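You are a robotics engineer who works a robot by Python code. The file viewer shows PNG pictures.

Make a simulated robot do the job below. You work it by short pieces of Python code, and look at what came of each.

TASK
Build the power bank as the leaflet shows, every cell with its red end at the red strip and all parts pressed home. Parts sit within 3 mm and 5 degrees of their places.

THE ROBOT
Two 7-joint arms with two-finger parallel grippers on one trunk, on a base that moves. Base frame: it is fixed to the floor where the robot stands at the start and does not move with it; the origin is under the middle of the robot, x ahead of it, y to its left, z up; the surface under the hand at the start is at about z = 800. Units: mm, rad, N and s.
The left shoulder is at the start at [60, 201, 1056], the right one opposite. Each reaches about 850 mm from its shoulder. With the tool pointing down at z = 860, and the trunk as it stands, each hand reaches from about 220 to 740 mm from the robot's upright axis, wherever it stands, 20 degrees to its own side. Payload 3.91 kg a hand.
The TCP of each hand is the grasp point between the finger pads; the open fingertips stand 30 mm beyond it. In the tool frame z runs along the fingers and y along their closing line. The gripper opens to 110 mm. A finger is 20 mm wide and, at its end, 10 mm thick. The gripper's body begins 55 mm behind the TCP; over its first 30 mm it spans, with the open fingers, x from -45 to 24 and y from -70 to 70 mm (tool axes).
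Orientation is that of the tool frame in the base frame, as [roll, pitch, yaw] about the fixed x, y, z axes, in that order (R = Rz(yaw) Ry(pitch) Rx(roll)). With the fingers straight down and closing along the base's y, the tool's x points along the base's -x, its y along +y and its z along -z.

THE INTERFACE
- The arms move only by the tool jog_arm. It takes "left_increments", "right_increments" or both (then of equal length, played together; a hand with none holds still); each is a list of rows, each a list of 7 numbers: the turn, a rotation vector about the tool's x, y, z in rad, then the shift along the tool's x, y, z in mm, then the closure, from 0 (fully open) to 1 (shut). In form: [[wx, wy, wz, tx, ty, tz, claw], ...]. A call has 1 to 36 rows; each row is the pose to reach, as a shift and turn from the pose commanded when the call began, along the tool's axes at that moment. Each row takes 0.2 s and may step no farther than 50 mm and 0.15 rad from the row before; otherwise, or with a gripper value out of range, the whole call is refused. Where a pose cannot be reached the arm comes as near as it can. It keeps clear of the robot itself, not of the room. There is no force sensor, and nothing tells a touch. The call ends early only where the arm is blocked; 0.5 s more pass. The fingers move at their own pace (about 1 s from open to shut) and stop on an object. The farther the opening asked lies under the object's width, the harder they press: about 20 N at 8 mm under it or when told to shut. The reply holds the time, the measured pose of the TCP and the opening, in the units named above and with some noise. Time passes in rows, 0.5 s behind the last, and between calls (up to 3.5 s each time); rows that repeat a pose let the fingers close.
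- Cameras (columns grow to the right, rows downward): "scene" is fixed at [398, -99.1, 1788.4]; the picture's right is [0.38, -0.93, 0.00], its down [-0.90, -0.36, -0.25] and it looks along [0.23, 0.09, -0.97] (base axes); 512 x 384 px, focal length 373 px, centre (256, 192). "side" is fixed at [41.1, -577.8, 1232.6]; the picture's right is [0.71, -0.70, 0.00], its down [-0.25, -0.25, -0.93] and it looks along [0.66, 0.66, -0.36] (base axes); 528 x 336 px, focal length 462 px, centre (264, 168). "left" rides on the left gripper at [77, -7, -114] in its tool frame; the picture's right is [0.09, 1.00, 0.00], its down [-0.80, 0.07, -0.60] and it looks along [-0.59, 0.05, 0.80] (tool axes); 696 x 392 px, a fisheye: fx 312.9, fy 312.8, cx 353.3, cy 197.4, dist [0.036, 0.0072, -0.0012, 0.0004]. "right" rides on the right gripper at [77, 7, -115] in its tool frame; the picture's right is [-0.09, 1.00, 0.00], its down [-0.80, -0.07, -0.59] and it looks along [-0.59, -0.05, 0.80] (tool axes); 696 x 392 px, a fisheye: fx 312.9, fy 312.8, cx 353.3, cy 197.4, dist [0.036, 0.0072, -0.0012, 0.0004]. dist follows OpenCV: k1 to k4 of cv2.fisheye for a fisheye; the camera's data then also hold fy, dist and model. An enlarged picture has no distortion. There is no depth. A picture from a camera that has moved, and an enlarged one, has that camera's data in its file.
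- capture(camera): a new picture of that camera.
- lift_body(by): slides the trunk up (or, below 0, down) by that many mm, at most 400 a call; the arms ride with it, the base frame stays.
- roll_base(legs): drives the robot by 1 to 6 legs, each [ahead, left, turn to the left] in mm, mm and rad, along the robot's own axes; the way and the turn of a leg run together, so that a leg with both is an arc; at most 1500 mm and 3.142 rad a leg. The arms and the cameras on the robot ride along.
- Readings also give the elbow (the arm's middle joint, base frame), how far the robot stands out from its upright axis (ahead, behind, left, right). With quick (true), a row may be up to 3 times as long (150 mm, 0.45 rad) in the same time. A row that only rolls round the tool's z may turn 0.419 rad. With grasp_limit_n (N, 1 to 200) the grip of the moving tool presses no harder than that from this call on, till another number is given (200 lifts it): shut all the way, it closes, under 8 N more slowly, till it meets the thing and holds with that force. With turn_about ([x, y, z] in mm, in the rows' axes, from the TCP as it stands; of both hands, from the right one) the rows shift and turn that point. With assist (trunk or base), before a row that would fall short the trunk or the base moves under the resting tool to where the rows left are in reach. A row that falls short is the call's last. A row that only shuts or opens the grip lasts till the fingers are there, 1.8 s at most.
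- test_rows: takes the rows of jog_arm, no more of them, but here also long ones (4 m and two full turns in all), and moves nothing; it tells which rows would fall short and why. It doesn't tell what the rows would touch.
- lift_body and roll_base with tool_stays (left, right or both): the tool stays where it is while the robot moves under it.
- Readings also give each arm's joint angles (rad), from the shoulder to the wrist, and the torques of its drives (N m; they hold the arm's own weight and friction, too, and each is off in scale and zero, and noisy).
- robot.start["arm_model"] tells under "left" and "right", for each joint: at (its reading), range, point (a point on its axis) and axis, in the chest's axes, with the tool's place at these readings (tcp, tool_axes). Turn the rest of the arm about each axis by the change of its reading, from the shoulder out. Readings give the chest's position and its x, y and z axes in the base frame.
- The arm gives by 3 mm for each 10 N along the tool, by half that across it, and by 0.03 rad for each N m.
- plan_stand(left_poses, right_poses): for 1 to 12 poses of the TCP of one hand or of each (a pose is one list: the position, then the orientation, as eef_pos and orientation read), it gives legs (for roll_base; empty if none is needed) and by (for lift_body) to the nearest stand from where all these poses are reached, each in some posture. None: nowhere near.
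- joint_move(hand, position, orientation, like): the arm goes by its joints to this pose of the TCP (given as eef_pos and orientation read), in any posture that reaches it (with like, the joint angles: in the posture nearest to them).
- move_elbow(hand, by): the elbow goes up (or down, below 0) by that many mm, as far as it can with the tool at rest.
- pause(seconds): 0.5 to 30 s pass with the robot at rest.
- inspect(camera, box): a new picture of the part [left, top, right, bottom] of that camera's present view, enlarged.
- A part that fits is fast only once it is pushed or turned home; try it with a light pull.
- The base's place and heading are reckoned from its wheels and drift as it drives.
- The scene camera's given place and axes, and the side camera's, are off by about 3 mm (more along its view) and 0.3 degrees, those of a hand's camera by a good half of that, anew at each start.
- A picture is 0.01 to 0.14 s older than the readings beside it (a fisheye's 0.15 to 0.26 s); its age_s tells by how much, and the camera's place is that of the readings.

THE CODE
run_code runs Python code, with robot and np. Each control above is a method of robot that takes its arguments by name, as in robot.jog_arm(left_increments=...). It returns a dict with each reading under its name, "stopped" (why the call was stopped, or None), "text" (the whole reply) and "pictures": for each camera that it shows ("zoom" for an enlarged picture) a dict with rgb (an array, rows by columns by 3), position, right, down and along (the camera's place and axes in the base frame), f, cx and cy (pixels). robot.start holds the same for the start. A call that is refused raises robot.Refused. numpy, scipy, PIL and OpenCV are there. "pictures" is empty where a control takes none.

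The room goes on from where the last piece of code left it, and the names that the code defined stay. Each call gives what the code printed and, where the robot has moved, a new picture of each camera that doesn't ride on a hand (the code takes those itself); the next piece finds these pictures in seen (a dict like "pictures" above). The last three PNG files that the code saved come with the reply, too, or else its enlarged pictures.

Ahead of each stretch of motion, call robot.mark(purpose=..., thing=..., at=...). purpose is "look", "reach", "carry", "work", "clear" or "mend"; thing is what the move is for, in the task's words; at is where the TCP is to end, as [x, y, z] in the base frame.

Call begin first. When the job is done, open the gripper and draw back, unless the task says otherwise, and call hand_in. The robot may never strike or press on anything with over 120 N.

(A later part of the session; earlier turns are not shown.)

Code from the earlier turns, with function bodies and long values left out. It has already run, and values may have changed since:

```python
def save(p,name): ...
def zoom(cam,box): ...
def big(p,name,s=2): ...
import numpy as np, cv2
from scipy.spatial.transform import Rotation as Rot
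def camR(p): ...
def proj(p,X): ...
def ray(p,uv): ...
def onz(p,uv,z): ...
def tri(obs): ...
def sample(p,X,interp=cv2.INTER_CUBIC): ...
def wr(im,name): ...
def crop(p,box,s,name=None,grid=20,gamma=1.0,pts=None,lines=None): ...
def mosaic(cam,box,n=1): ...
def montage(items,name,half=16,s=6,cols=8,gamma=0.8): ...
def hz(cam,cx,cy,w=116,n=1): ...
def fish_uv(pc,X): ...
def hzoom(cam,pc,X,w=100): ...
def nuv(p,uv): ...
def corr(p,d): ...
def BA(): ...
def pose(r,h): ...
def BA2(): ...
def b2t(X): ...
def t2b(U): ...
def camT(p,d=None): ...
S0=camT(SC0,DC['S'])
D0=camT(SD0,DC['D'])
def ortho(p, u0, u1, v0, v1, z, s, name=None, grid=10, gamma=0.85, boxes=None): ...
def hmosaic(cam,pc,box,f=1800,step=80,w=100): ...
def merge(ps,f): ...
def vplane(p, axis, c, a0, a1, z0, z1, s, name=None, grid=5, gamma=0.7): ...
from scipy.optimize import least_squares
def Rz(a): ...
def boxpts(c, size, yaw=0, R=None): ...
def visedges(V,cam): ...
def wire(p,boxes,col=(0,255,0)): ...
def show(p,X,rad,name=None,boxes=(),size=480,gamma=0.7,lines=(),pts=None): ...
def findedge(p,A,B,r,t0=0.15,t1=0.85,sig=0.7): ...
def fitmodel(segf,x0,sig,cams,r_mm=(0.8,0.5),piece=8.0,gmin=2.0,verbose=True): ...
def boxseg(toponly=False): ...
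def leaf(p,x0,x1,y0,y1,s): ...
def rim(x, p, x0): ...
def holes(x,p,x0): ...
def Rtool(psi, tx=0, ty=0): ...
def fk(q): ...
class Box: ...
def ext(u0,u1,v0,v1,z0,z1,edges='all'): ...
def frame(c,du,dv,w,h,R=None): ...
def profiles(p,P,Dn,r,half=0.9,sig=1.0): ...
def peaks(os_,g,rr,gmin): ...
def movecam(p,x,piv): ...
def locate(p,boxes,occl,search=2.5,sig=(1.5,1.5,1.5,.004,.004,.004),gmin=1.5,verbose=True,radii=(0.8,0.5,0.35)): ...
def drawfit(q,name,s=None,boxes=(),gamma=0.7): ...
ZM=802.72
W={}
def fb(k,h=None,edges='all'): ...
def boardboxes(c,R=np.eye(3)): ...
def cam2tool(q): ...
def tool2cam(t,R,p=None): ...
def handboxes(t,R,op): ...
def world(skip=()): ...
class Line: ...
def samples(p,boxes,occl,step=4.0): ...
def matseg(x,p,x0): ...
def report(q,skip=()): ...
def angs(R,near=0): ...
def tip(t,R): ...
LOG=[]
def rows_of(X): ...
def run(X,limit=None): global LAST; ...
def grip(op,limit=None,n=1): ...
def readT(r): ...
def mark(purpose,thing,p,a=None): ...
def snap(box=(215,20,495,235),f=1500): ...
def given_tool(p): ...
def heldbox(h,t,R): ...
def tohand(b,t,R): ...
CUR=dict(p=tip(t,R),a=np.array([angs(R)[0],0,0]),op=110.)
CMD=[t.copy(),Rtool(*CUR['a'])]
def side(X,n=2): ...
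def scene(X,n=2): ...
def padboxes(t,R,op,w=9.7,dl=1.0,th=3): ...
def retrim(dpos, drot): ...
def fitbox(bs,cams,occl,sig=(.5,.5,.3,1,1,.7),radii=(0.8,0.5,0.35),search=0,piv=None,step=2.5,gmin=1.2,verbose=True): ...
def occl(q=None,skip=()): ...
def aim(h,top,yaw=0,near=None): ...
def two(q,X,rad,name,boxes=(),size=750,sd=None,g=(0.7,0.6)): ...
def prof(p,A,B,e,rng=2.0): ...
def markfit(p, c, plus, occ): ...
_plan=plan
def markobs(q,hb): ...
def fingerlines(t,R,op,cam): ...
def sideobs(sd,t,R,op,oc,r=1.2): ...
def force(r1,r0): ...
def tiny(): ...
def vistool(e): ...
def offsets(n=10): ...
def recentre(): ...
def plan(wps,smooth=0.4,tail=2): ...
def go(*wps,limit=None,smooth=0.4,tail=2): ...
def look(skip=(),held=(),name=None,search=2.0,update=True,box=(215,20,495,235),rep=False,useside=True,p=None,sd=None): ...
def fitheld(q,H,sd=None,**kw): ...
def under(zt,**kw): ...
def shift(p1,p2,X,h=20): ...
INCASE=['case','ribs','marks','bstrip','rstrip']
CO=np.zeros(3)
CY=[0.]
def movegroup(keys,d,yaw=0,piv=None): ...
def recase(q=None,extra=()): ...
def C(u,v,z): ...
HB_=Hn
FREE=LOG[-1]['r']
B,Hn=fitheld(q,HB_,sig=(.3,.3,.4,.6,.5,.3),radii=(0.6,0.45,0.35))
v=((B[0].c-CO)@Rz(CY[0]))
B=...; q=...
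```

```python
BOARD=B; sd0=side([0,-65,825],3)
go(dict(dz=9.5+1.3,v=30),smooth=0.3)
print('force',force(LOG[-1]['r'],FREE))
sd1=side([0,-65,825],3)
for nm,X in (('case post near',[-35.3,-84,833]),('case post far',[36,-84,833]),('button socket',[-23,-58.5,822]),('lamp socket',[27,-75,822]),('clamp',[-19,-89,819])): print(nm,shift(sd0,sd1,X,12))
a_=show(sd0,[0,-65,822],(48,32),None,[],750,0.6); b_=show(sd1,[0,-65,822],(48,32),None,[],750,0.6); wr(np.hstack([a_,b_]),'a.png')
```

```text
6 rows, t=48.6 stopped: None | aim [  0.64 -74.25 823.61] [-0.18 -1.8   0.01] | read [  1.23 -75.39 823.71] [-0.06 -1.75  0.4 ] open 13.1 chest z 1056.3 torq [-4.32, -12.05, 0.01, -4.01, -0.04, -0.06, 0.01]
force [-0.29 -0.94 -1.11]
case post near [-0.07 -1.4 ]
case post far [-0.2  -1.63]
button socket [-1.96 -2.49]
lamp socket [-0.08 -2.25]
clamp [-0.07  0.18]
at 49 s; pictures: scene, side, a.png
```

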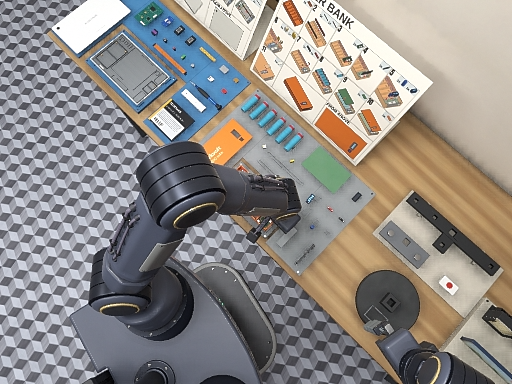

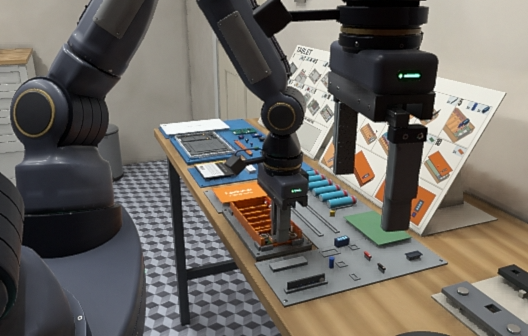

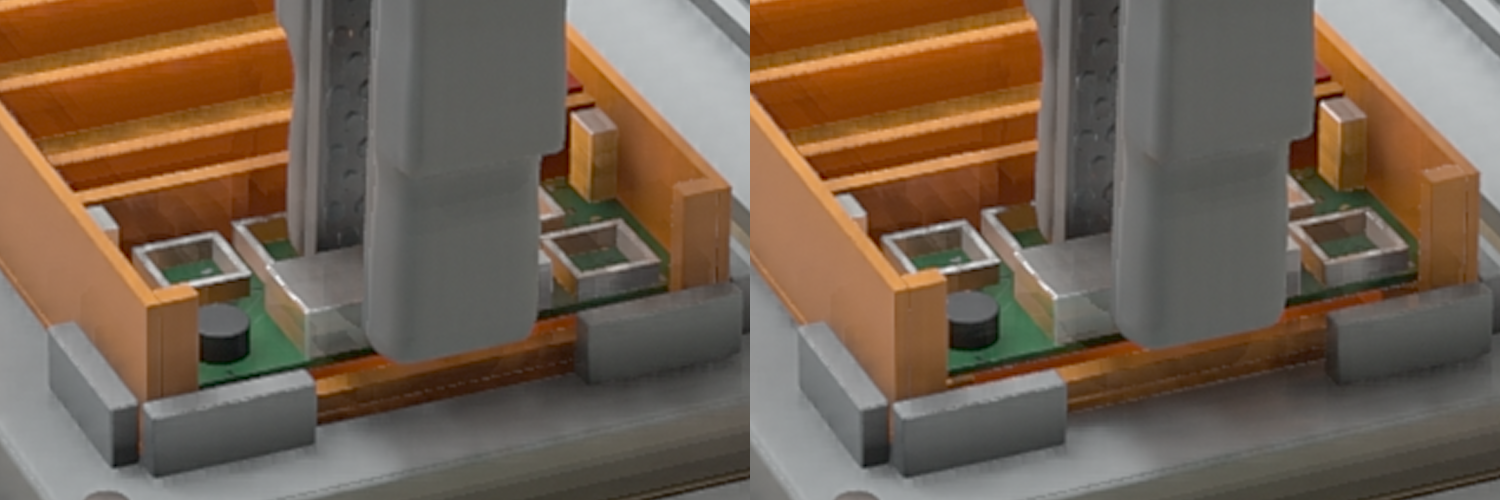

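```python
W['board']=boardboxes(C(0.05,-65.65,818.4),Rz(CY[0])); INCASE.append('board')
W['bstand']=[ext(-41.5,21.5,-144.6,-126,ZM,809.8,None)]
mark('clear','board',CUR['p']+[0,0,25])
X=plan([dict(dz=-1.6,t=0.2)],0.2,tail=0); X=np.vstack([X,np.r_[X[-1][:6],19]]); run(X)
recentre(); mark('reach','port plate',[-9.84,-200.35,826],0)
go(dict(dz=20,v=70),dict(p=[-1,-95,850],a=[0,0,0],op=16),dict(p=[-9.84,-196,846]),dict(p=[-9.84,-200.35,836],v=60),dict(p=[-9.84,-200.35,826],v=35))
recase()
q=look(search=2.5,name='a.png',rep=True)
```

```text
3 rows, t=49.7 stopped: None | aim [  0.64 -74.25 822.01] [-0.18 -1.8   0.01] | read [  2.34 -75.73 822.22] [-0.23 -1.92  0.29] open 19.1 chest z 1056.4 torq [-3.83, -11.82, 0.38, -3.57, 0.12, 0.04, -0.01]
12 rows, t=52.5 stopped: None | aim [  -9.84 -200.35  826.  ] [0. 0. 0.] | read [  -8.02 -202.94  826.4 ] [-0.   -0.15  0.34] open 16.0 chest z 1056.4 torq [-4.57, -14.4, 0.17, -4.34, 0.03, 0.18, 0.0]
case at [0.15 0.36] yaw 0.02 moved [-0.26  0.77]
edges 130 med 0.07 | side dz -0.05 per line [(0, 0.1), (1, 0.2), (2, -0.35), (3, -0.1)]
SEEN tip [  -9.76 -201.94  825.73] ang [ 0.03  0.15 -0.2 ] | minus aim [ 0.08 -1.59 -0.27] [ 0.03  0.15 -0.2 ] | minus cmd [-2.94  0.05  0.31]
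mat(31) [-0.02  0.01]; plate(34) [-0.07 -0.03]; stands(65) [0.08 0.06]
at 53 s; pictures: scene, side, a.png
```

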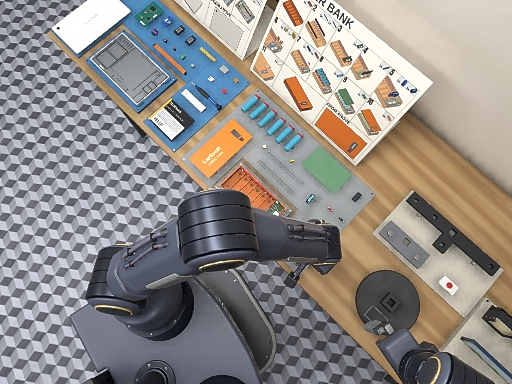

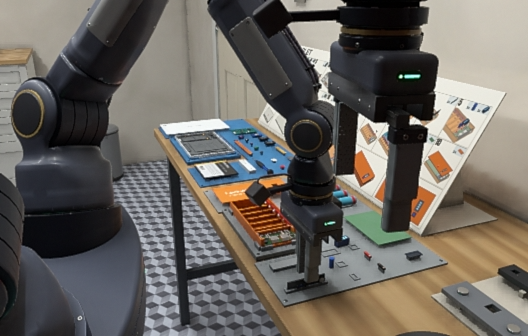

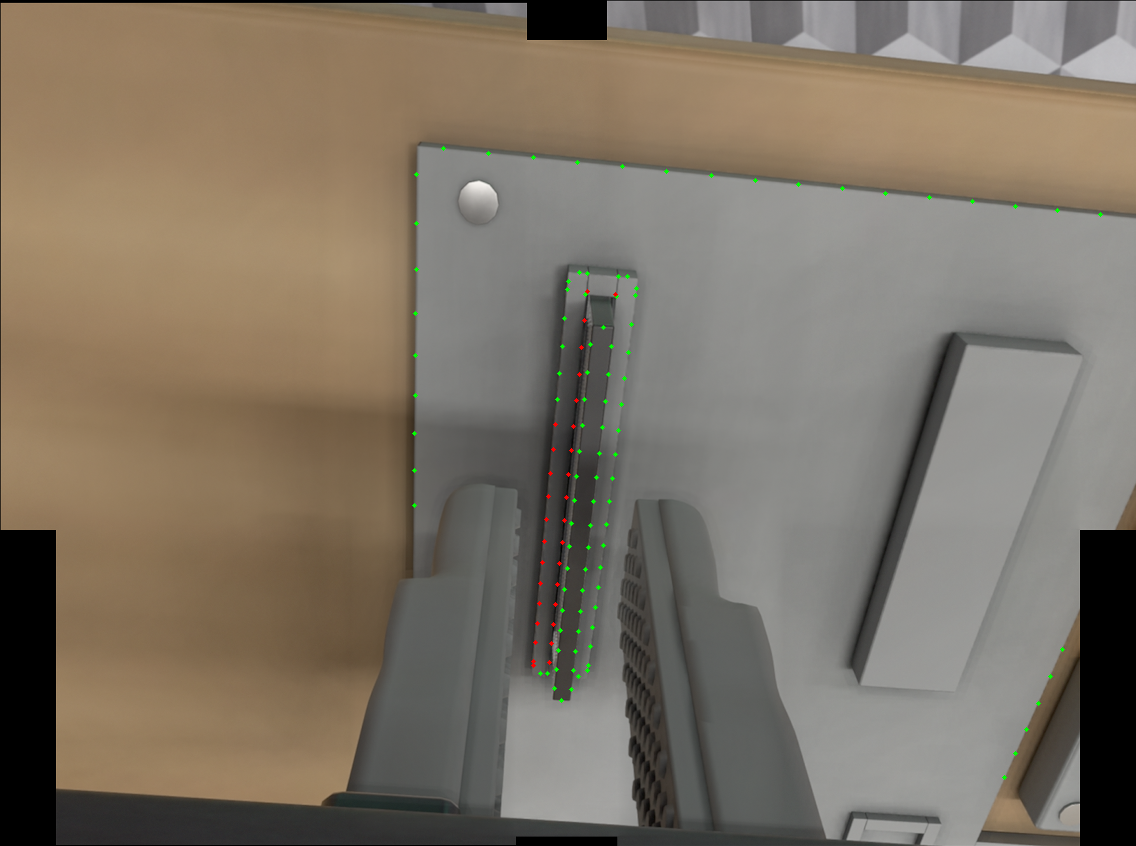

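```python
def blend(w):
    m=np.median(offsets(),0); CUR['p']=(1-w)*CUR['p']+w*(tip(*CMD)+m[:3])
print(offsets(12)); blend(0.5)
mark('reach','port plate',[-9.84,-200.35,814.7],0)
go(dict(p=[-9.84,-200.35,822],op=13,v=25),dict(p=[-9.84,-200.35,814.7],op=11,v=25),smooth=0.3)
q=look(search=1.5,rep=True)
```

```text
[[-3.45  1.38  0.45  0.06  0.27 -0.2 ]
 [-2.46  1.67  0.83  0.03  0.32 -0.13]
 [-2.42  1.61  0.62 -0.01  0.06  0.03]
 [-3.28  1.31  1.22 -0.01 -0.02  0.11]
 [-3.03  0.7  -0.    0.   -0.37 -0.31]
 [-2.96  2.03  0.37 -0.09 -0.58 -0.44]
 [-2.25  1.83  0.13 -0.04 -0.39 -0.9 ]
 [-3.89  2.52  1.46  0.16  0.7  -0.04]
 [-2.98  1.91  0.72 -0.04 -0.03 -0.25]
 [-2.99  1.43  0.91 -0.02 -0.06 -0.19]
 [-2.96  1.27  0.59 -0.06  0.11 -0.25]
 [-2.94  0.05  0.31  0.02  0.13 -0.42]]
6 rows, t=53.8 stopped: None | aim [  -9.84 -200.35  814.7 ] [ 0.03  0.15 -0.2 ] | read [  -8.37 -201.16  816.3 ] [ 0.05 -0.26  0.46] open 11.1 chest z 1056.4 torq [-4.16, -14.49, 0.24, -3.95, 0.07, 0.04, 0.01]
edges 110 med 0.07 | side dz 0.10 per line [(0, -0.3), (2, -0.6), (3, 0.1)]
SEEN tip [  -9.95 -200.3   815.03] ang [ 0.03  0.15 -0.42] | minus aim [-0.11  0.05  0.33] [-0.   -0.   -0.22] | minus cmd [-2.99  0.81  0.78]
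mat(29) [-0.01 -0.04]; plate(34) [ 0.1  -0.05]; stands(47) [0.05 0.07]
at 54 s; pictures: scene, side, a.png
```

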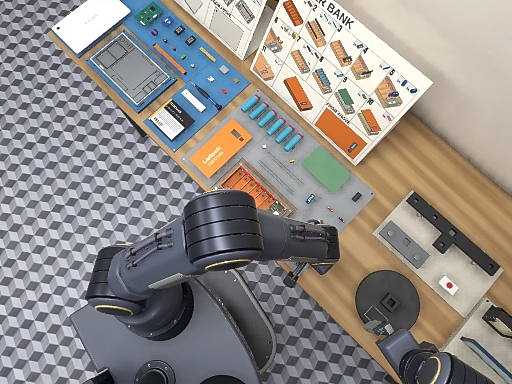

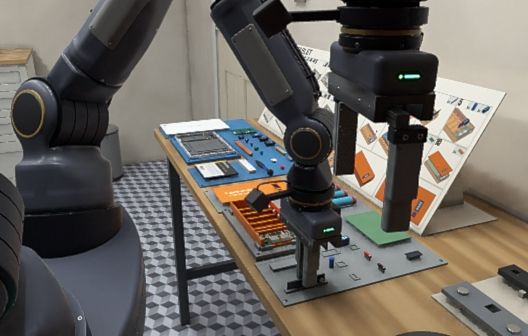

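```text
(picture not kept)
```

```python
H=tohand(W.pop('plate')[0],*q['tool']); H.edges='all'; H.c[1]=0
mark('reach','port plate',CUR['p']); grip(0,limit=18); recentre()
p,a=aim(H,C(0,-83.4,852.5),CY[0]); print(p,a)
mark('carry','port plate',p,a)
go(dict(dz=20,v=60),dict(p=[-7,-180,858],a=a),dict(p=p+[0,-3,12]),dict(p=p,v=35))
q=look(held=[H],search=2.5,rep=True)
B,H=fitheld(q,H,sig=(.4,.4,.4,2,.6,.5),radii=(0.8,0.5,0.35)); print('in case',(B[0].V-CO)@Rz(CY[0]))
two(q,[0,-83,838],(45,45),'a.png',B[:1],size=700,sd=q['sd'])
```

```text
1 rows, t=54.8 stopped: None | aim [  -9.95 -200.3   815.03] [ 0.03  0.15 -0.42] | read [  -7.84 -201.22  816.4 ] [-0.   -0.03  0.23] open 2.4 chest z 1056.4 torq [-4.06, -14.62, 0.26, -3.91, 0.03, 0.03, 0.02]
[  0.07 -83.05 847.33] [ 0.05  0.15 -0.42]
11 rows, t=57.1 stopped: None | aim [  0.07 -83.05 847.33] [ 0.05  0.15 -0.42] | read [  3.6  -84.33 848.2 ] [-0.   -0.03  0.23] open 2.3 chest z 1056.4 torq [-3.53, -12.0, 0.28, -4.02, 0.01, 0.02, -0.04]
edges 232 med 0.05 | side dz 0.30 per line [(2, 0.05), (3, 0.3)]
SEEN tip [  1.4  -83.09 846.67] ang [ 0.11 -0.07 -0.07] | minus aim [ 1.34 -0.04 -0.65] [ 0.07 -0.22  0.35] | minus cmd [-1.77  1.32  0.1 ]
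mat(18) [-0.    0.01]; case(88) [0.03 0.04]; marks(32) [0.01 0.01]; bstrip(6) [ 0.08 -0.  ]; rstrip(18) [-0.1 -0. ]; board(70) [-0.04 -0.04]
fit n [40, 64] med 0.07 moved [ 0.06 -0.    0.84 -0.75 -0.18 -0.08] -> top [  1.61 -83.1  852.68] rpy [-0.53  0.18  0.  ]
in case [[-31.12 -84.95 852.8 ]
 [ 33.98 -84.97 852.6 ]
 [ 33.98 -81.97 852.57]
 [-31.12 -81.95 852.77]
 [-31.17 -85.11 835.35]
 [ 33.93 -85.13 835.15]
 [ 33.93 -82.13 835.12]
 [-31.17 -82.11 835.32]]
at 57 s; pictures: scene, side, a.png
```

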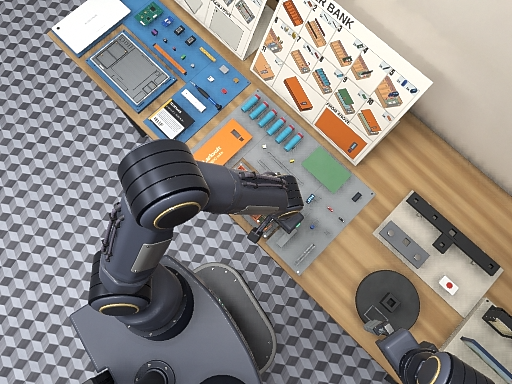

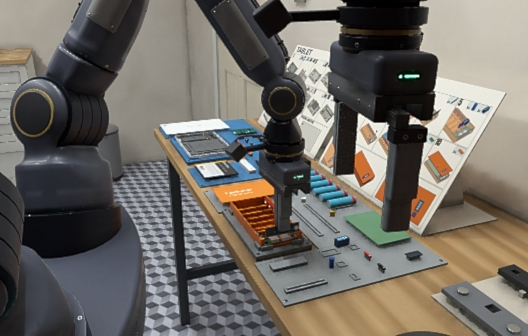

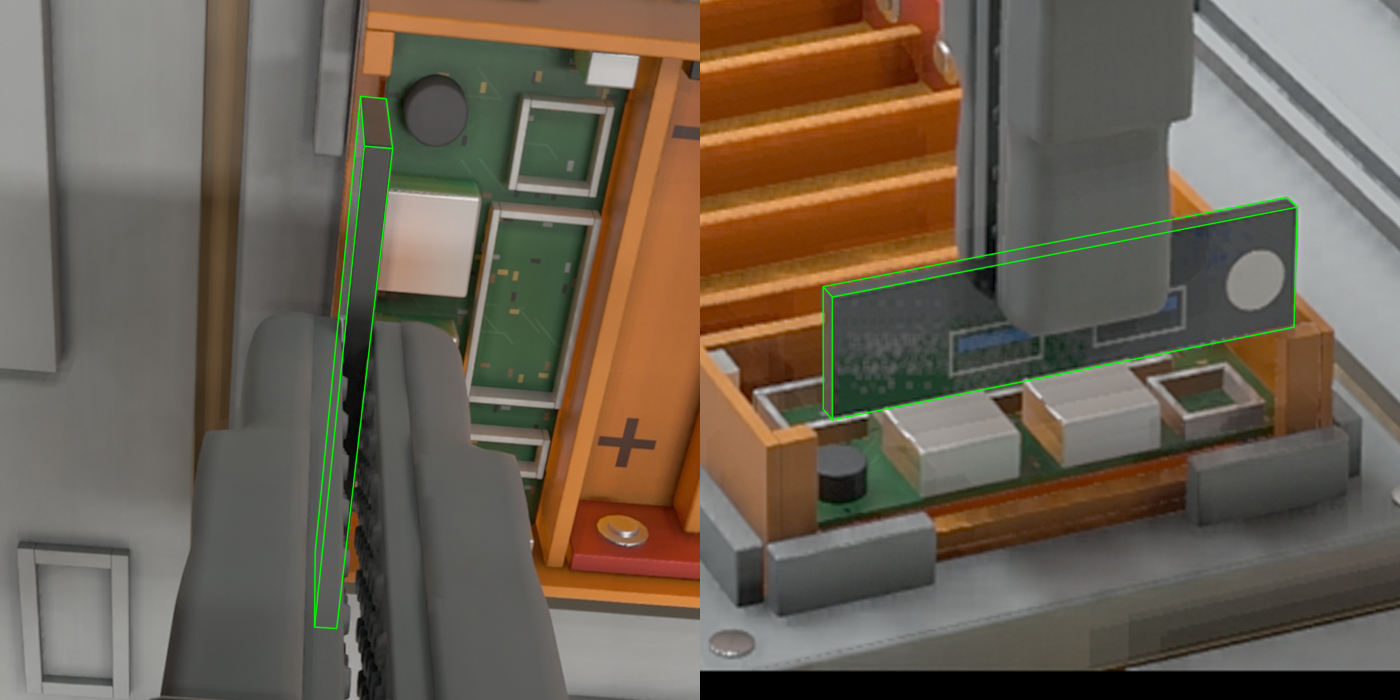

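```python
def incase(X): return (np.asarray(X)-CO)@Rz(CY[0])
def nudge(d,down=0,t=0.25,v=12):
    wp=[dict(p=CUR['p']+[d[0],d[1],0],t=t)]+([dict(dz=-down,v=v)] if down else [])
    go(*wp,smooth=0.2)
nudge([-1.1,0.1],1.3)
q=look(held=[H],search=1.5)
B,H=fitheld(q,H,sig=(.3,.3,.3,1,.4,.3),radii=(0.6,0.45,0.35)); print('in case',incase(B[0].V[4:]))
```

```text
5 rows, t=58.2 stopped: None | aim [  0.3  -82.99 845.37] [ 0.11 -0.07 -0.07] | read [  1.42 -84.81 846.9 ] [-0.   -0.03  0.23] open 2.3 chest z 1056.4 torq [-3.93, -11.34, 0.43, -4.39, 0.06, 0.05, -0.01]
edges 227 med 0.04 | side dz 0.15 per line [(2, 0.05), (3, 0.15)]
SEEN tip [ -0.52 -82.64 845.56] ang [ 0.11 -0.06 -0.09] | minus aim [-0.82  0.35  0.19] [ 0.    0.01 -0.02] | minus cmd [-2.6   1.67  0.29]
fit n [39, 73] med 0.06 moved [-0.04 -0.03 -0.05  0.33 -0.15  0.06] -> top [ -0.35 -82.68 851.52] rpy [-0.22  0.01  0.06]
in case [[-33.08 -84.63 834.08]
 [ 32.02 -84.58 834.07]
 [ 32.02 -81.58 834.06]
 [-33.08 -81.63 834.07]]
at 58 s; pictures: scene, side, a.png
```

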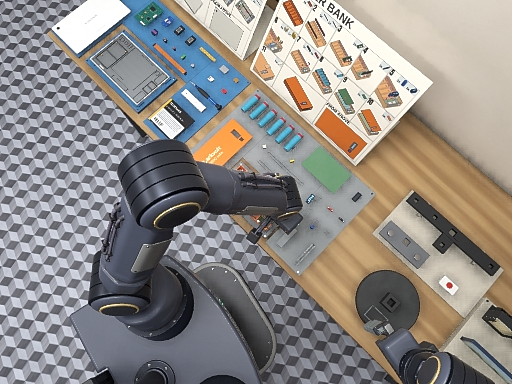

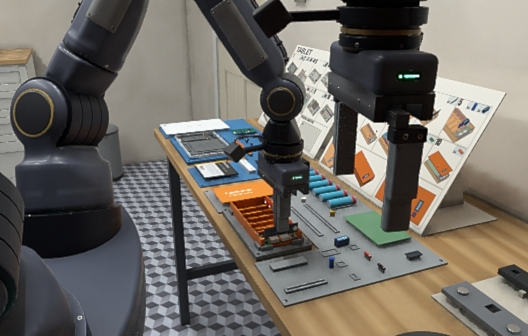

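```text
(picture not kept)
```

```python
nudge([0.3,-0.2],4)
print('force',force(LOG[-1]['r'],LOG[-2]['r']))
q=look(held=[H],search=1.2)
B,H=fitheld(q,H,sig=(.3,.3,.3,1,.4,.3),radii=(0.6,0.45,0.35)); print('in case',incase(B[0].V[4:]))
```

```text
6 rows, t=59.5 stopped: None | aim [ -0.22 -82.84 841.56] [ 0.11 -0.06 -0.09] | read [  2.79 -83.69 842.4 ] [-0.   -0.03  0.23] open 2.3 chest z 1056.4 torq [-3.92, -11.35, 0.24, -4.09, -0.01, 0.02, -0.03]
force [ 0.46 -0.33 -0.22]
edges 225 med 0.05 | side dz 0.30 per line [(2, 0.05), (3, 0.3)]
SEEN tip [  0.38 -82.92 841.52] ang [ 0.12  0.01 -0.21] | minus aim [ 0.6  -0.08 -0.04] [ 0.    0.07 -0.12] | minus cmd [-2.01  1.61  0.24]
fit n [40, 71] med 0.06 moved [-0.06 -0.04  0.11  0.18 -0.01 -0.06] -> top [  0.47 -82.99 847.59] rpy [-0.11 -0.12  0.01]
in case [[-32.22 -84.87 830.07]
 [ 32.88 -84.89 830.2 ]
 [ 32.88 -81.89 830.2 ]
 [-32.22 -81.87 830.07]]
at 60 s; pictures: scene, side, a.png
```

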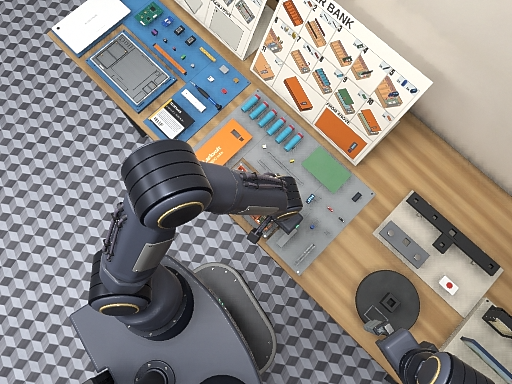

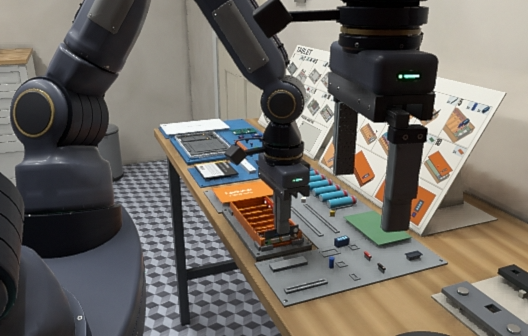

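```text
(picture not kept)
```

```python
mark('carry','port plate',CUR['p']+[0,0,-14.3])
go(dict(dz=-14.3,v=25),smooth=0.3); FREE=LOG[-1]['r']
q=look(held=[H],search=1.2,update=False)
B,H=fitheld(q,H,sig=(.3,.3,.3,1,.4,.3),radii=(0.6,0.45,0.35)); c=incase(B[0].V[4:].mean(0)); print('in case',c)
if abs(c[1]+83.4)<0.45 and c[2]<816.4:
    mark('work','port plate',CUR['p']); z=CUR['p'][2]
    go(dict(dz=-9.5,v=14),smooth=0.3,tail=1)
    q=under(z-0.5,held=[H],search=1.5)
    B=fitbox(B,[q,q['sd']],occl(q),sig=(.4,.4,.6,1,.5,.3),radii=(0.7,0.5,0.35)); print('in case',incase(B[0].c))
two(q,[0,-83,825],(45,45),'a.png',B[:1],size=650,sd=q['sd'])
```

```text
7 rows, t=61.0 stopped: None | aim [  0.38 -82.92 827.22] [ 0.12  0.01 -0.21] | read [  2.21 -84.37 827.7 ] [-0.   -0.03  0.23] open 2.3 chest z 1056.4 torq [-3.7, -11.64, 0.16, -3.54, 0.01, 0.2, -0.02]
edges 192 med 0.04 | side dz 0.15 per line [(2, -0.7), (3, 0.15)]
SEEN tip [ -0.2  -83.34 827.85] ang [ 0.1  -0.1   0.05] | minus aim [-0.57 -0.42  0.63] [-0.01 -0.11  0.26] | minus cmd [-2.56  1.23  0.87]
fit n [33, 49] med 0.06 moved [-0.42 -0.04  0.   -0.69  0.33  0.04] -> top [ -0.5  -83.46 833.92] rpy [-0.68  0.47  0.03]
in case [ -0.82 -84.03 816.47]
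at 61 s; pictures: scene, side, a.png
```

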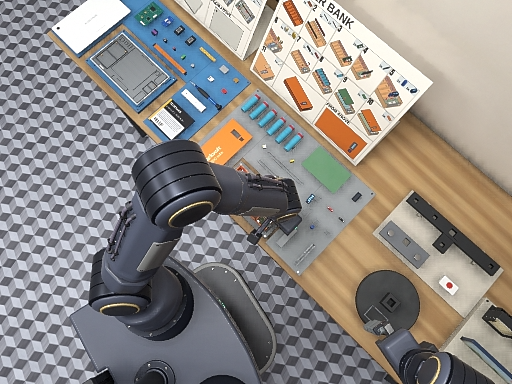

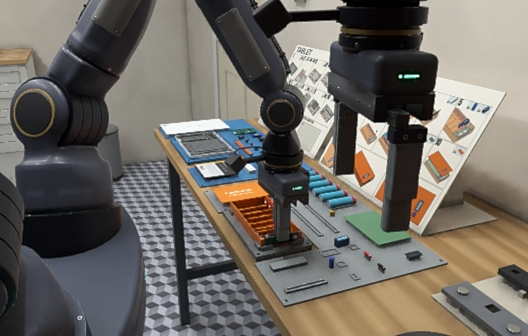

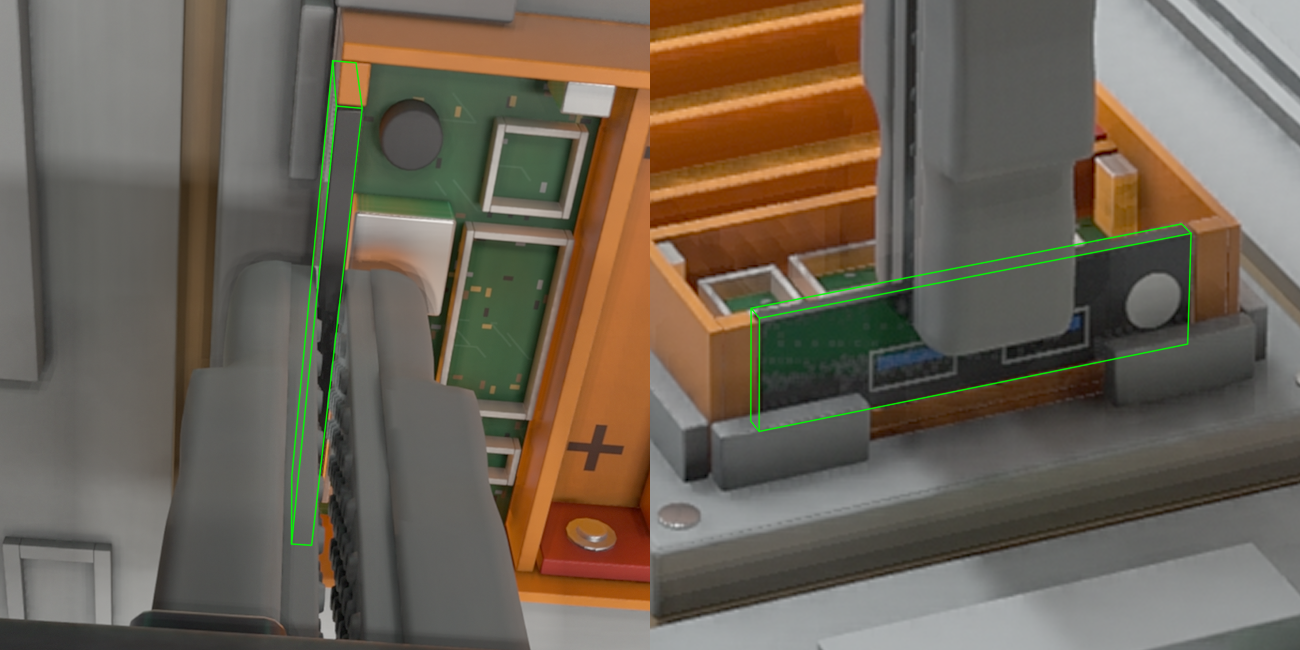

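```python
mark('work','port plate',CUR['p']); z=827.2
go(dict(p=CUR['p']+[0.1,0.4,0],t=0.25),dict(dz=-9.8,v=14),smooth=0.2,tail=1)
q=under(z-0.5,held=[H],search=1.5)
B=fitbox([Box(C(0,-83.4,833.3),H.size,CY[0])],[q,q['sd']],occl(q),sig=(.4,.4,.6,1,.3,.3),radii=(0.7,0.5,0.35)); print('in case',incase(B[0].c),incase(B[0].V[4:].mean(0)))
two(q,[0,-83,825],(45,45),'a.png',B[:1],size=650,sd=q['sd'])
```

```text
7 rows, t=62.5 stopped: None | aim [  0.48 -82.52 817.42] [ 0.12  0.01 -0.21] | read [  1.45 -84.19 826.5 ] [ 0.05  0.09 -0.17] open 2.5 chest z 1055.9 torq [-1.26, -3.06, -1.07, -0.31, 0.0, -0.16, 0.06]
edges 191 med 0.04 | side dz -1.25 per line [(2, -1.5), (3, -1.25)]
SEEN tip [ -0.12 -83.35 827.08] ang [ 0.1   0.08 -0.14] | minus aim [-0.6  -0.83  0.38] [-0.01  0.07  0.07] | minus cmd [-2.58  0.84  9.91]
force [-2.01  0.53 28.08]
fit n [19, 36] med 0.04 moved [-0.12 -0.13 -0.22  0.28  0.05  0.51] -> top [  0.05 -83.17 833.08] rpy [0.28 0.05 0.53]
in case [ -0.12 -83.53 833.08] [ -0.14 -83.45 815.63]
at 63 s; pictures: scene, side, a.png
```

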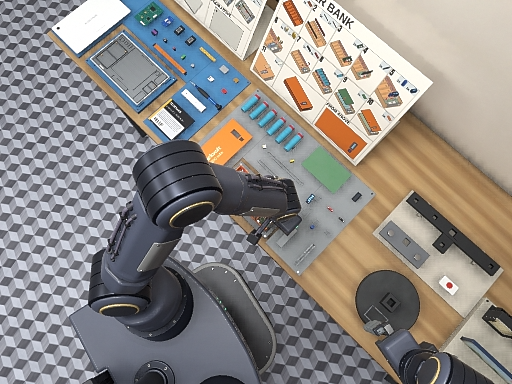

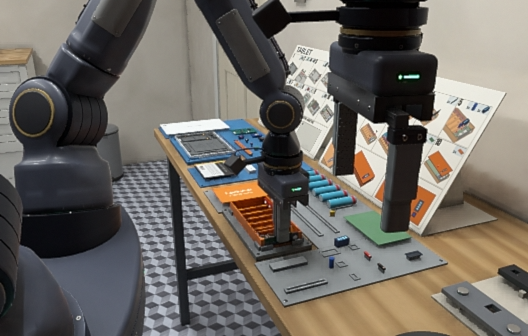

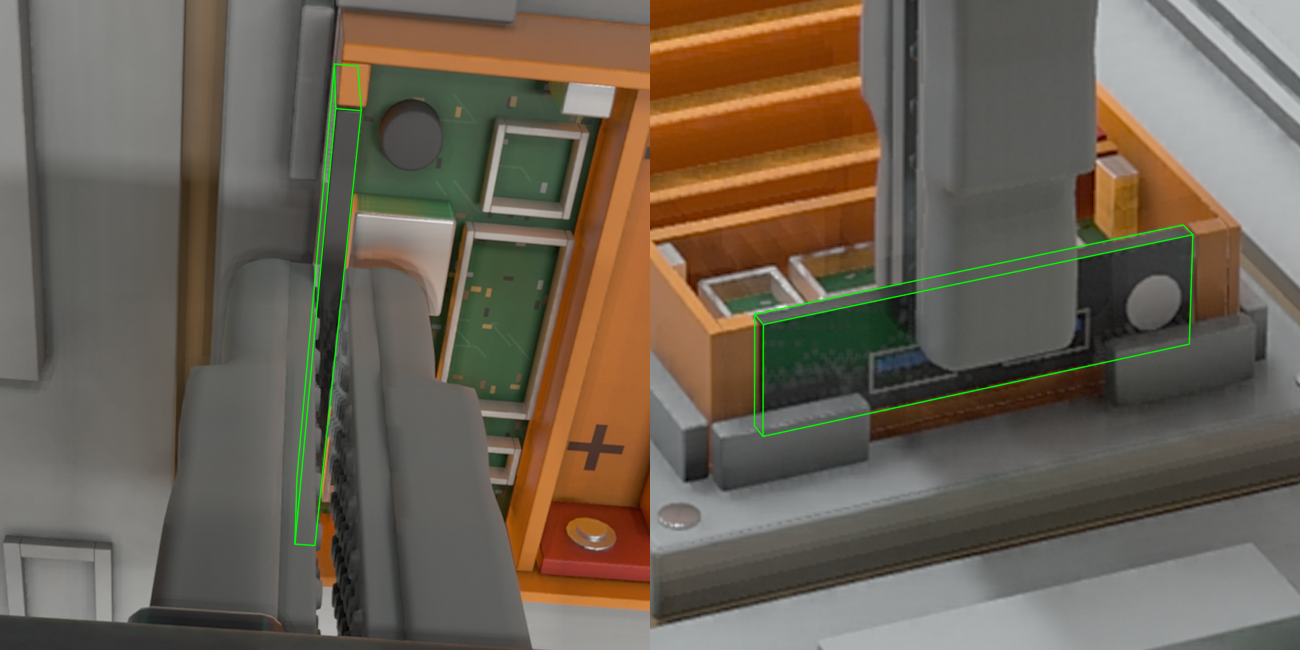

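```python
W['plate']=[Box(C(-0.1,-83.5,833.3),[65.1,3,17.45],CY[0],'top')]; INCASE.append('plate')
W['nests']=frame([125.4,-125.7,805.2],16,16,3,2.5)+frame([75.4,-125.7,805.2],33,19,3,2.5)+frame([75.4,-165.7,805.2],16,16,3,2.5)+frame([75.4,-205.7,805.2],11,18,3,2.5)
NS=[]
for i in range(4):
    g=W['nests'][4*i:4*i+4]; NS+=fitbox(g,[S0,D0],[(b,0) for b in W['disp']+W['btn']],sig=(1,1,.5,.01,.01,.01),search=1.5,radii=(0.7,0.5),verbose=True)
W['nests']=NS
show(S0,[95,-165,805],(65,50),'b.png',[b.V for b in NS],900)
mark('clear','port plate',[0,-83.3,848])
X=plan([dict(dz=8.3,v=35)],0.2,tail=0); X=np.vstack([X,np.r_[X[-1][:6],10]]); run(X)
recentre(); mark('reach','button',[55.25,-165.75,828],0)
go(dict(dz=18,v=70),dict(p=[6,-93,851],a=[0,0,0]),dict(p=[53,-163,846],op=19),dict(p=[55.25,-165.75,838],v=60),dict(p=[55.25,-165.75,828],v=35))
recase()
q=look(search=2.5,name='a.png',rep=True)
```

```text
fit n [50, 50] med 0.05 moved [-0.05  0.4   0.03  0.   -0.    0.  ] -> top [ 131.85 -125.3   805.23] rpy [ 0. -0.  0.]
fit n [83, 59] med 0.08 moved [ 0.4   0.41 -2.06  0.   -0.    0.  ] -> top [  90.8  -125.29  803.14] rpy [ 0. -0.  0.]
fit n [51, 44] med 0.10 moved [ 0.23  0.18 -1.03  0.    0.    0.  ] -> top [  82.13 -165.52  804.17] rpy [0. 0. 0.]
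fit n [42, 34] med 0.06 moved [-0.04 -0.   -0.14  0.   -0.   -0.  ] -> top [  79.36 -205.7   805.06] rpy [ 0. -0. -0.]
4 rows, t=63.8 stopped: None | aim [  0.48 -82.52 825.72] [ 0.12  0.01 -0.21] | read [  0.19 -83.23 826.6 ] [ 0.05 -0.15  0.11] open 10.1 chest z 1056.4 torq [-3.74, -10.86, 0.13, -4.2, 0.06, 0.09, 0.03]
11 rows, t=66.6 stopped: None | aim [  55.25 -165.75  828.  ] [0. 0. 0.] | read [  56.8 -166.1  828.2] [ 0.05 -0.32  0.17] open 24.5 chest z 1056.4 torq [-4.62, -15.49, 0.37, -5.09, 0.06, 0.11, -0.06]
case at [-0.4  -0.42] yaw -0.02 moved [-0.56 -0.78]
edges 138 med 0.06 | side dz -0.25 per line [(0, 0.4), (1, -0.2), (2, 0.25), (3, -0.85)]
SEEN tip [  55.29 -165.42  826.69] ang [ 0.05 -0.09 -0.01] | minus aim [ 0.04  0.33 -1.31] [ 0.05 -0.09 -0.01] | minus cmd [-2.87  1.73 -0.6 ]
mat(32) [-0. -0.]; stands(49) [-0.04 -0.02]; nests(54) [0.03 0.07]
at 67 s; pictures: scene, side, b.png, a.png
```

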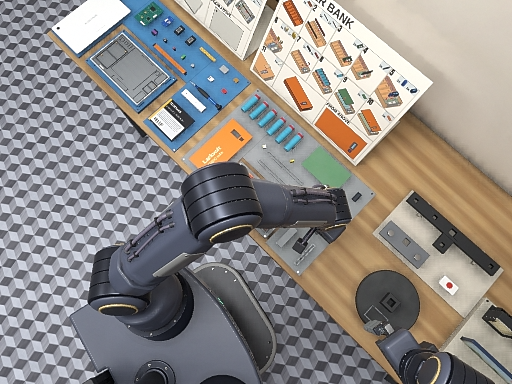

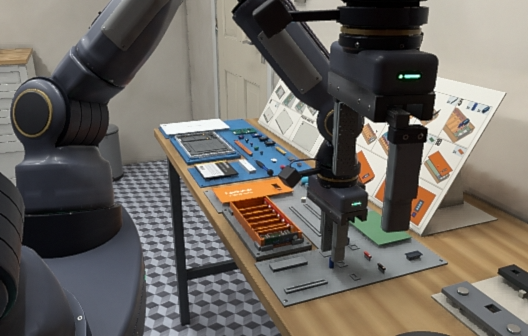

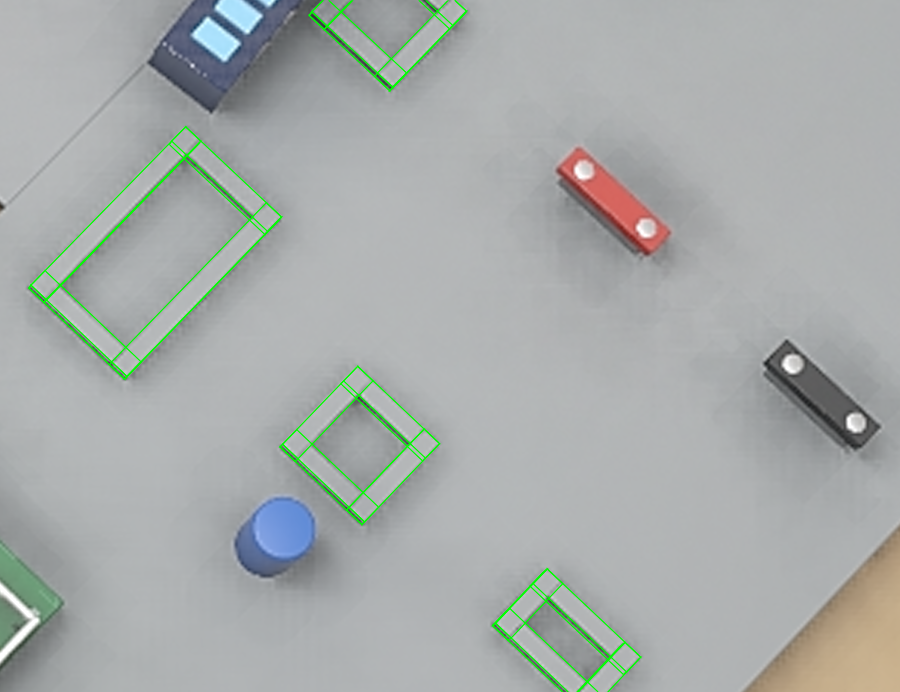

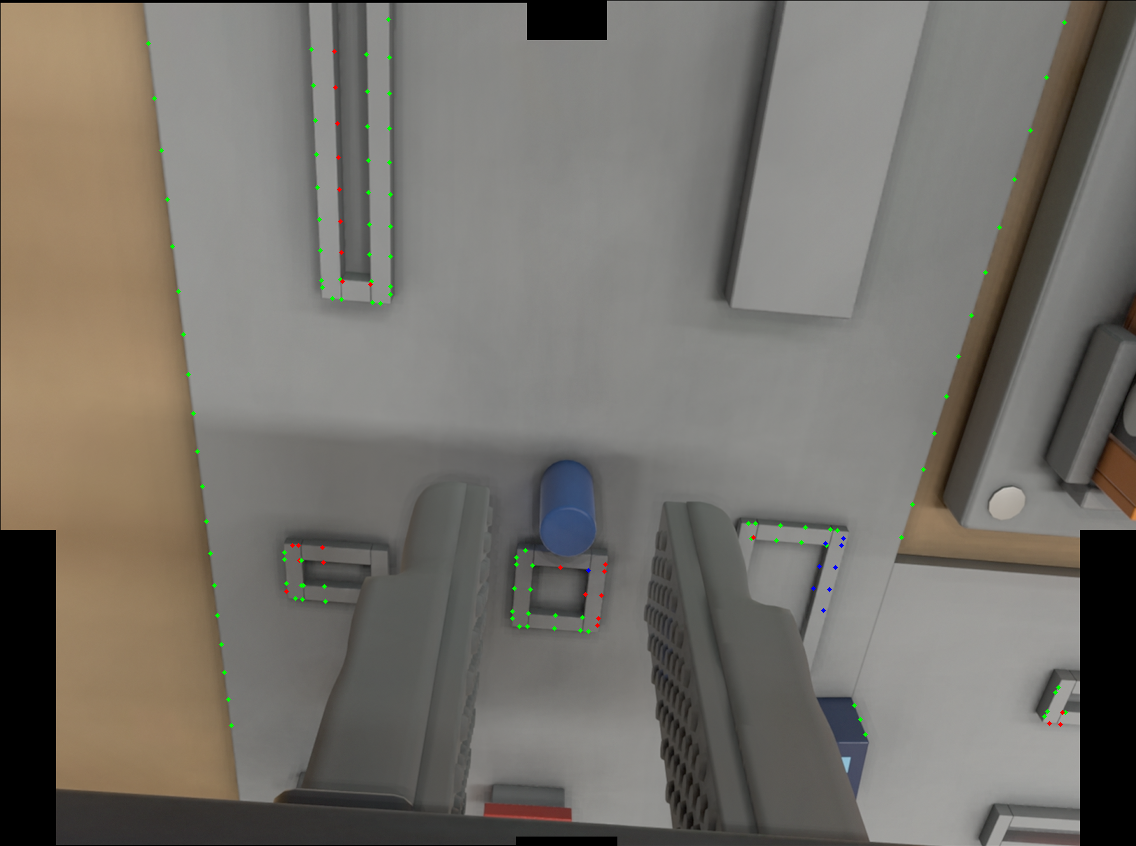

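```python
src9='''
def cylpts(c,ax,r,L,o,rr=0.0,ends=(0,1),step=3.0):
    """c: centre of end 0; ax: unit axis toward end 1. Outline points and tangents seen from o"""
    c=np.array(c,float); ax=np.array(ax,float); ax/=np.linalg.norm(ax); w=o-c; wp=w-(w@ax)*ax; d=np.linalg.norm(wp); e1=wp/d; e2=np.cross(ax,e1); th=np.arccos(min(r/d,1))
    P=[];D=[]
    for s in(1,-1):
        for l in np.arange(2+rr,L-2-rr+.01,step): P.append(c+l*ax+r*(np.cos(th)*e1+s*np.sin(th)*e2)); D.append(ax)
    for e in ends:
        ce=c+e*L*ax; out=ax*(2*e-1); facing=(o-ce)@out>0
        for a in np.arange(-180,180,20)*np.pi/180+0.17:
            rad=np.cos(a)*e1+np.sin(a)*e2; T=np.cross(ax,rad); sil=(np.cos(a)<-0.25) if facing else (np.cos(a)>0.25)
            if not sil: continue
            ctr=ce-out*rr+(r-rr)*rad; n=np.cross(T,o-ctr); n/=np.linalg.norm(n); n*=np.sign(n@(rad+out))
            P.append(ctr+rr*n); D.append(T)
    return np.array(P),np.array(D)
def fitcyl(c,ax,r,L,cams,oc,sig,rr=0.3,ends=(0,1),radii=(0.9,0.6,0.4),fitr=0.0,verbose=True):
    sig=np.r_[sig,max(fitr,1e-4)].astype(float); x=np.zeros(7); c=np.array(c,float); ax=np.array(ax,float)
    mod=lambda x,p:cylpts(c+x[:3],Rot.from_rotvec(np.radians(x[3:6])).apply(ax),r+x[6],L,np.asarray(p['position']),rr,ends)
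    for rad in radii:
        M=[]
        for p in cams:
            P,Dn=mod(x,p); uv=proj(p,P); H_,W_=p['rgb'].shape[:2]; ok=(uv[:,0]>20)&(uv[:,0]<W_-20)&(uv[:,1]>20)&(uv[:,1]<H_-20)
            for b,g in oc:
                if b.size[2]>0: ok&=~b.hit(np.asarray(p['position']),P,g)
            if ok.sum()==0: continue
            k=p['f']/((P[ok]-p['position'])@camR(p)[2]); rp=np.maximum(rad*k,1.3); m,n,os_,g=profiles(p,P[ok],Dn[ok],rp.max(),half=0.4,sig=1.0 if k.mean()>5 else 0.7); o,k2=peaks(os_,g,rp,1.5)
            M.append((p,np.where(ok)[0][k2],(m+o[:,None]*n)[k2],n[k2],k[k2]))
        def f(y):
            r_=np.concatenate([((proj(p,mod(y*sig,p)[0][I])-t)*n).sum(1)/k/(0.1 if k.mean()>5 else 0.15) for p,I,t,n,k in M if len(I)])
            return np.r_[np.sign(r_)*np.sqrt(2.25*np.log1p(r_**2/2.25)),y]
        s=least_squares(f,x/sig+1e-6); x=s.x*sig
    c2=c+x[:3]; a2=Rot.from_rotvec(np.radians(x[3:6])).apply(ax)
    if verbose: print('cyl n',[len(m[1]) for m in M],'med %.2f'%(np.median(np.abs(s.fun[:-7]))*.1),'moved',x,'-> end0',c2,'end1',c2+a2*L)
    return c2,a2
def cyllines(c,ax,r,L,p,rr=0.3):
    P,D=cylpts(c,ax,r,L,np.asarray(p['position']),rr); return [(a-d*0.5,a+d*0.5,(0,255,0)) for a,d in zip(P,D)]
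_plan0=_plan
def _plan(wps,smooth=0.4):
    X=_plan0(wps,smooth); lv=[CUR['op']]+[w['op'] for w in wps if 'op' in w]; j=0; raw=X[:,6].copy()
    for i in range(len(X)):   # the opening changes in steps, not by creeping
        while j+1<len(lv) and (abs(raw[i]-lv[j])>0.25*abs(lv[j+1]-lv[j]) or lv[j+1]==lv[j]) and (raw[i]-lv[j])*(lv[j+1]-lv[j])>=0: j+=1
        X[i,6]=lv[j]
    X[-1,6]=lv[-1]
    return X
'''
open('geo.py','a').write(src9); exec(src9)
W['nests']=frame([125.37,-125.3,805.15],16.2,16.2,3,2.45)+frame([75.4,-125.3,805.15],33.2,19.2,3,2.45)+frame([75.4,-165.5,805.15],16.2,16.2,3,2.45)+frame([75.38,-205.65,805.15],11.2,18.2,3,2.45)
q=look(search=1,p=q,rep=True,name='b.png')
oc=occl(q,['btn'])
c,ax=fitcyl([55.25,-165.75,820.7],[0,0,-1],4.5,18,[S0,D0],[],[.5,.5,.3,.01,.01,.01],fitr=0.2)
c,ax=fitcyl(c,[0,0,-1],4.5,18,[q,S0,D0],oc,[.5,.5,.3,.01,.01,.01],fitr=0.2); BTN=c
show(q,c,(12,12),'a.png',[],500,0.6,lines=cyllines(c,ax,4.5,18,q));
```

```text
edges 148 med 0.07 | side dz -0.25 per line [(0, 0.15), (1, -0.2), (2, 0.05), (3, -0.85)]
SEEN tip [  55.53 -165.48  826.72] ang [ 0.   -0.18 -0.1 ] | minus aim [ 0.25 -0.06  0.03] [-0.04 -0.09 -0.09] | minus cmd [-2.63  1.67 -0.57]
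mat(32) [0.   0.01]; stands(48) [0.23 0.01]; nests(65) [-0.03  0.01]
cyl n [24, 26] med 0.03 moved [-0.01  0.01  0.14 -0.    0.    0.   -0.08] -> end0 [  55.24 -165.74  820.84] end1 [  55.24 -165.74  802.84]
cyl n [26, 6, 17] med 0.03 moved [-0.05 -0.1   0.06 -0.   -0.    0.   -0.03] -> end0 [  55.19 -165.85  820.9 ] end1 [  55.19 -165.85  802.9 ]
at 67 s; pictures: b.png, a.png
```

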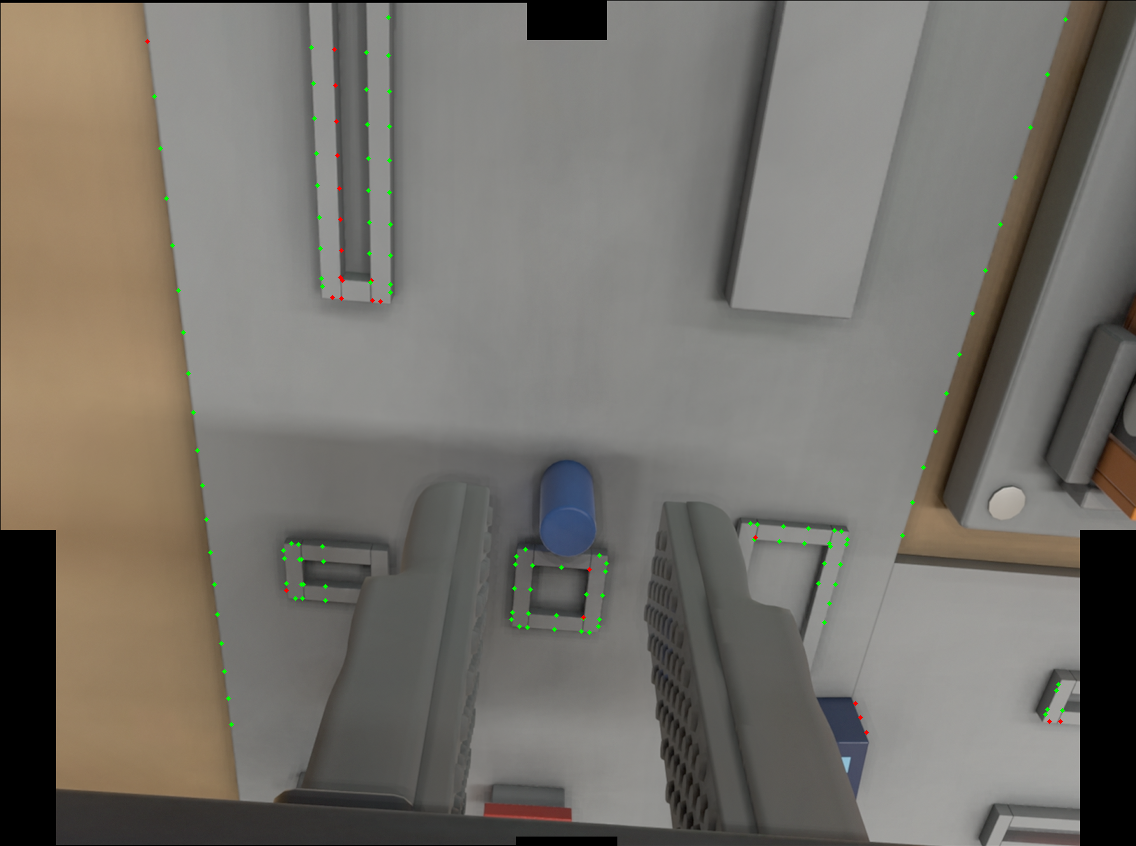

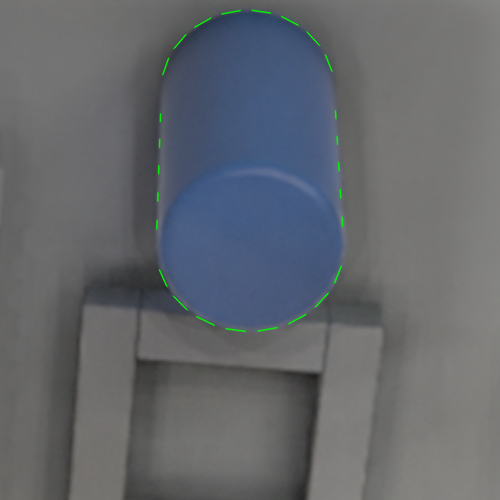

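```python
CUR['p'][2]+=0.4
mark('reach','button',[55.2,-165.85,815.7],0)
go(dict(p=[55.2,-165.8,815.7],op=16,v=28),smooth=0.3)
q=look(search=1.5)
c,ax=fitcyl(BTN,[0,0,-1],4.5,18,[q],occl(q,['btn']),[.5,.5,.02,.01,.01,.01]); print('button minus tip',c-CUR['p'])
```

```text
6 rows, t=68.5 stopped: None | aim [  55.2 -165.8  815.7] [ 0.   -0.18 -0.1 ] | read [  56.88 -166.92  816.2 ] [ 0.05 -0.15  0.17] open 16.3 chest z 1056.4 torq [-4.91, -15.45, 0.37, -4.49, 0.03, 0.02, -0.01]
edges 142 med 0.07 | side dz 0.50 per line [(0, 0.4), (1, 0.5), (2, 0.25), (3, 0.5)]
SEEN tip [  54.94 -166.1   815.55] ang [ 0.01 -0.16 -0.34] | minus aim [-0.26 -0.3  -0.15] [ 0.    0.03 -0.24] | minus cmd [-2.84  1.42 -0.32]
cyl n [26] med 0.03 moved [-0.1  -0.03 -0.   -0.   -0.    0.   -0.  ] -> end0 [  55.09 -165.88  820.9 ] end1 [  55.09 -165.88  802.9 ]
button minus tip [0.15 0.22 5.35]
at 69 s; pictures: scene, side, a.png
```

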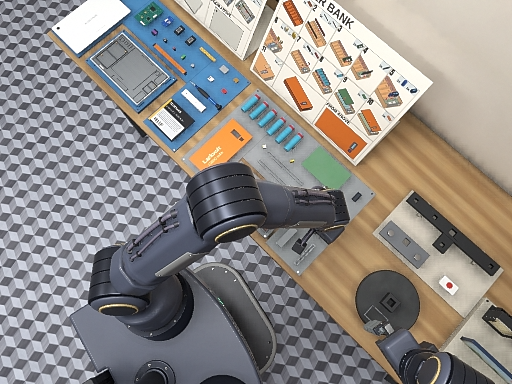

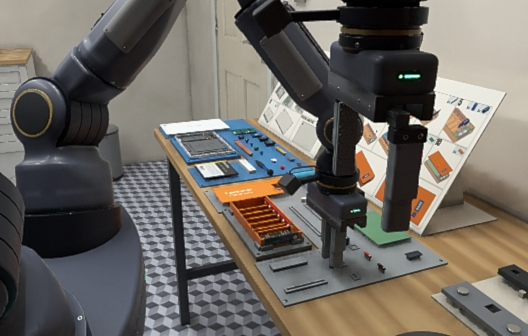

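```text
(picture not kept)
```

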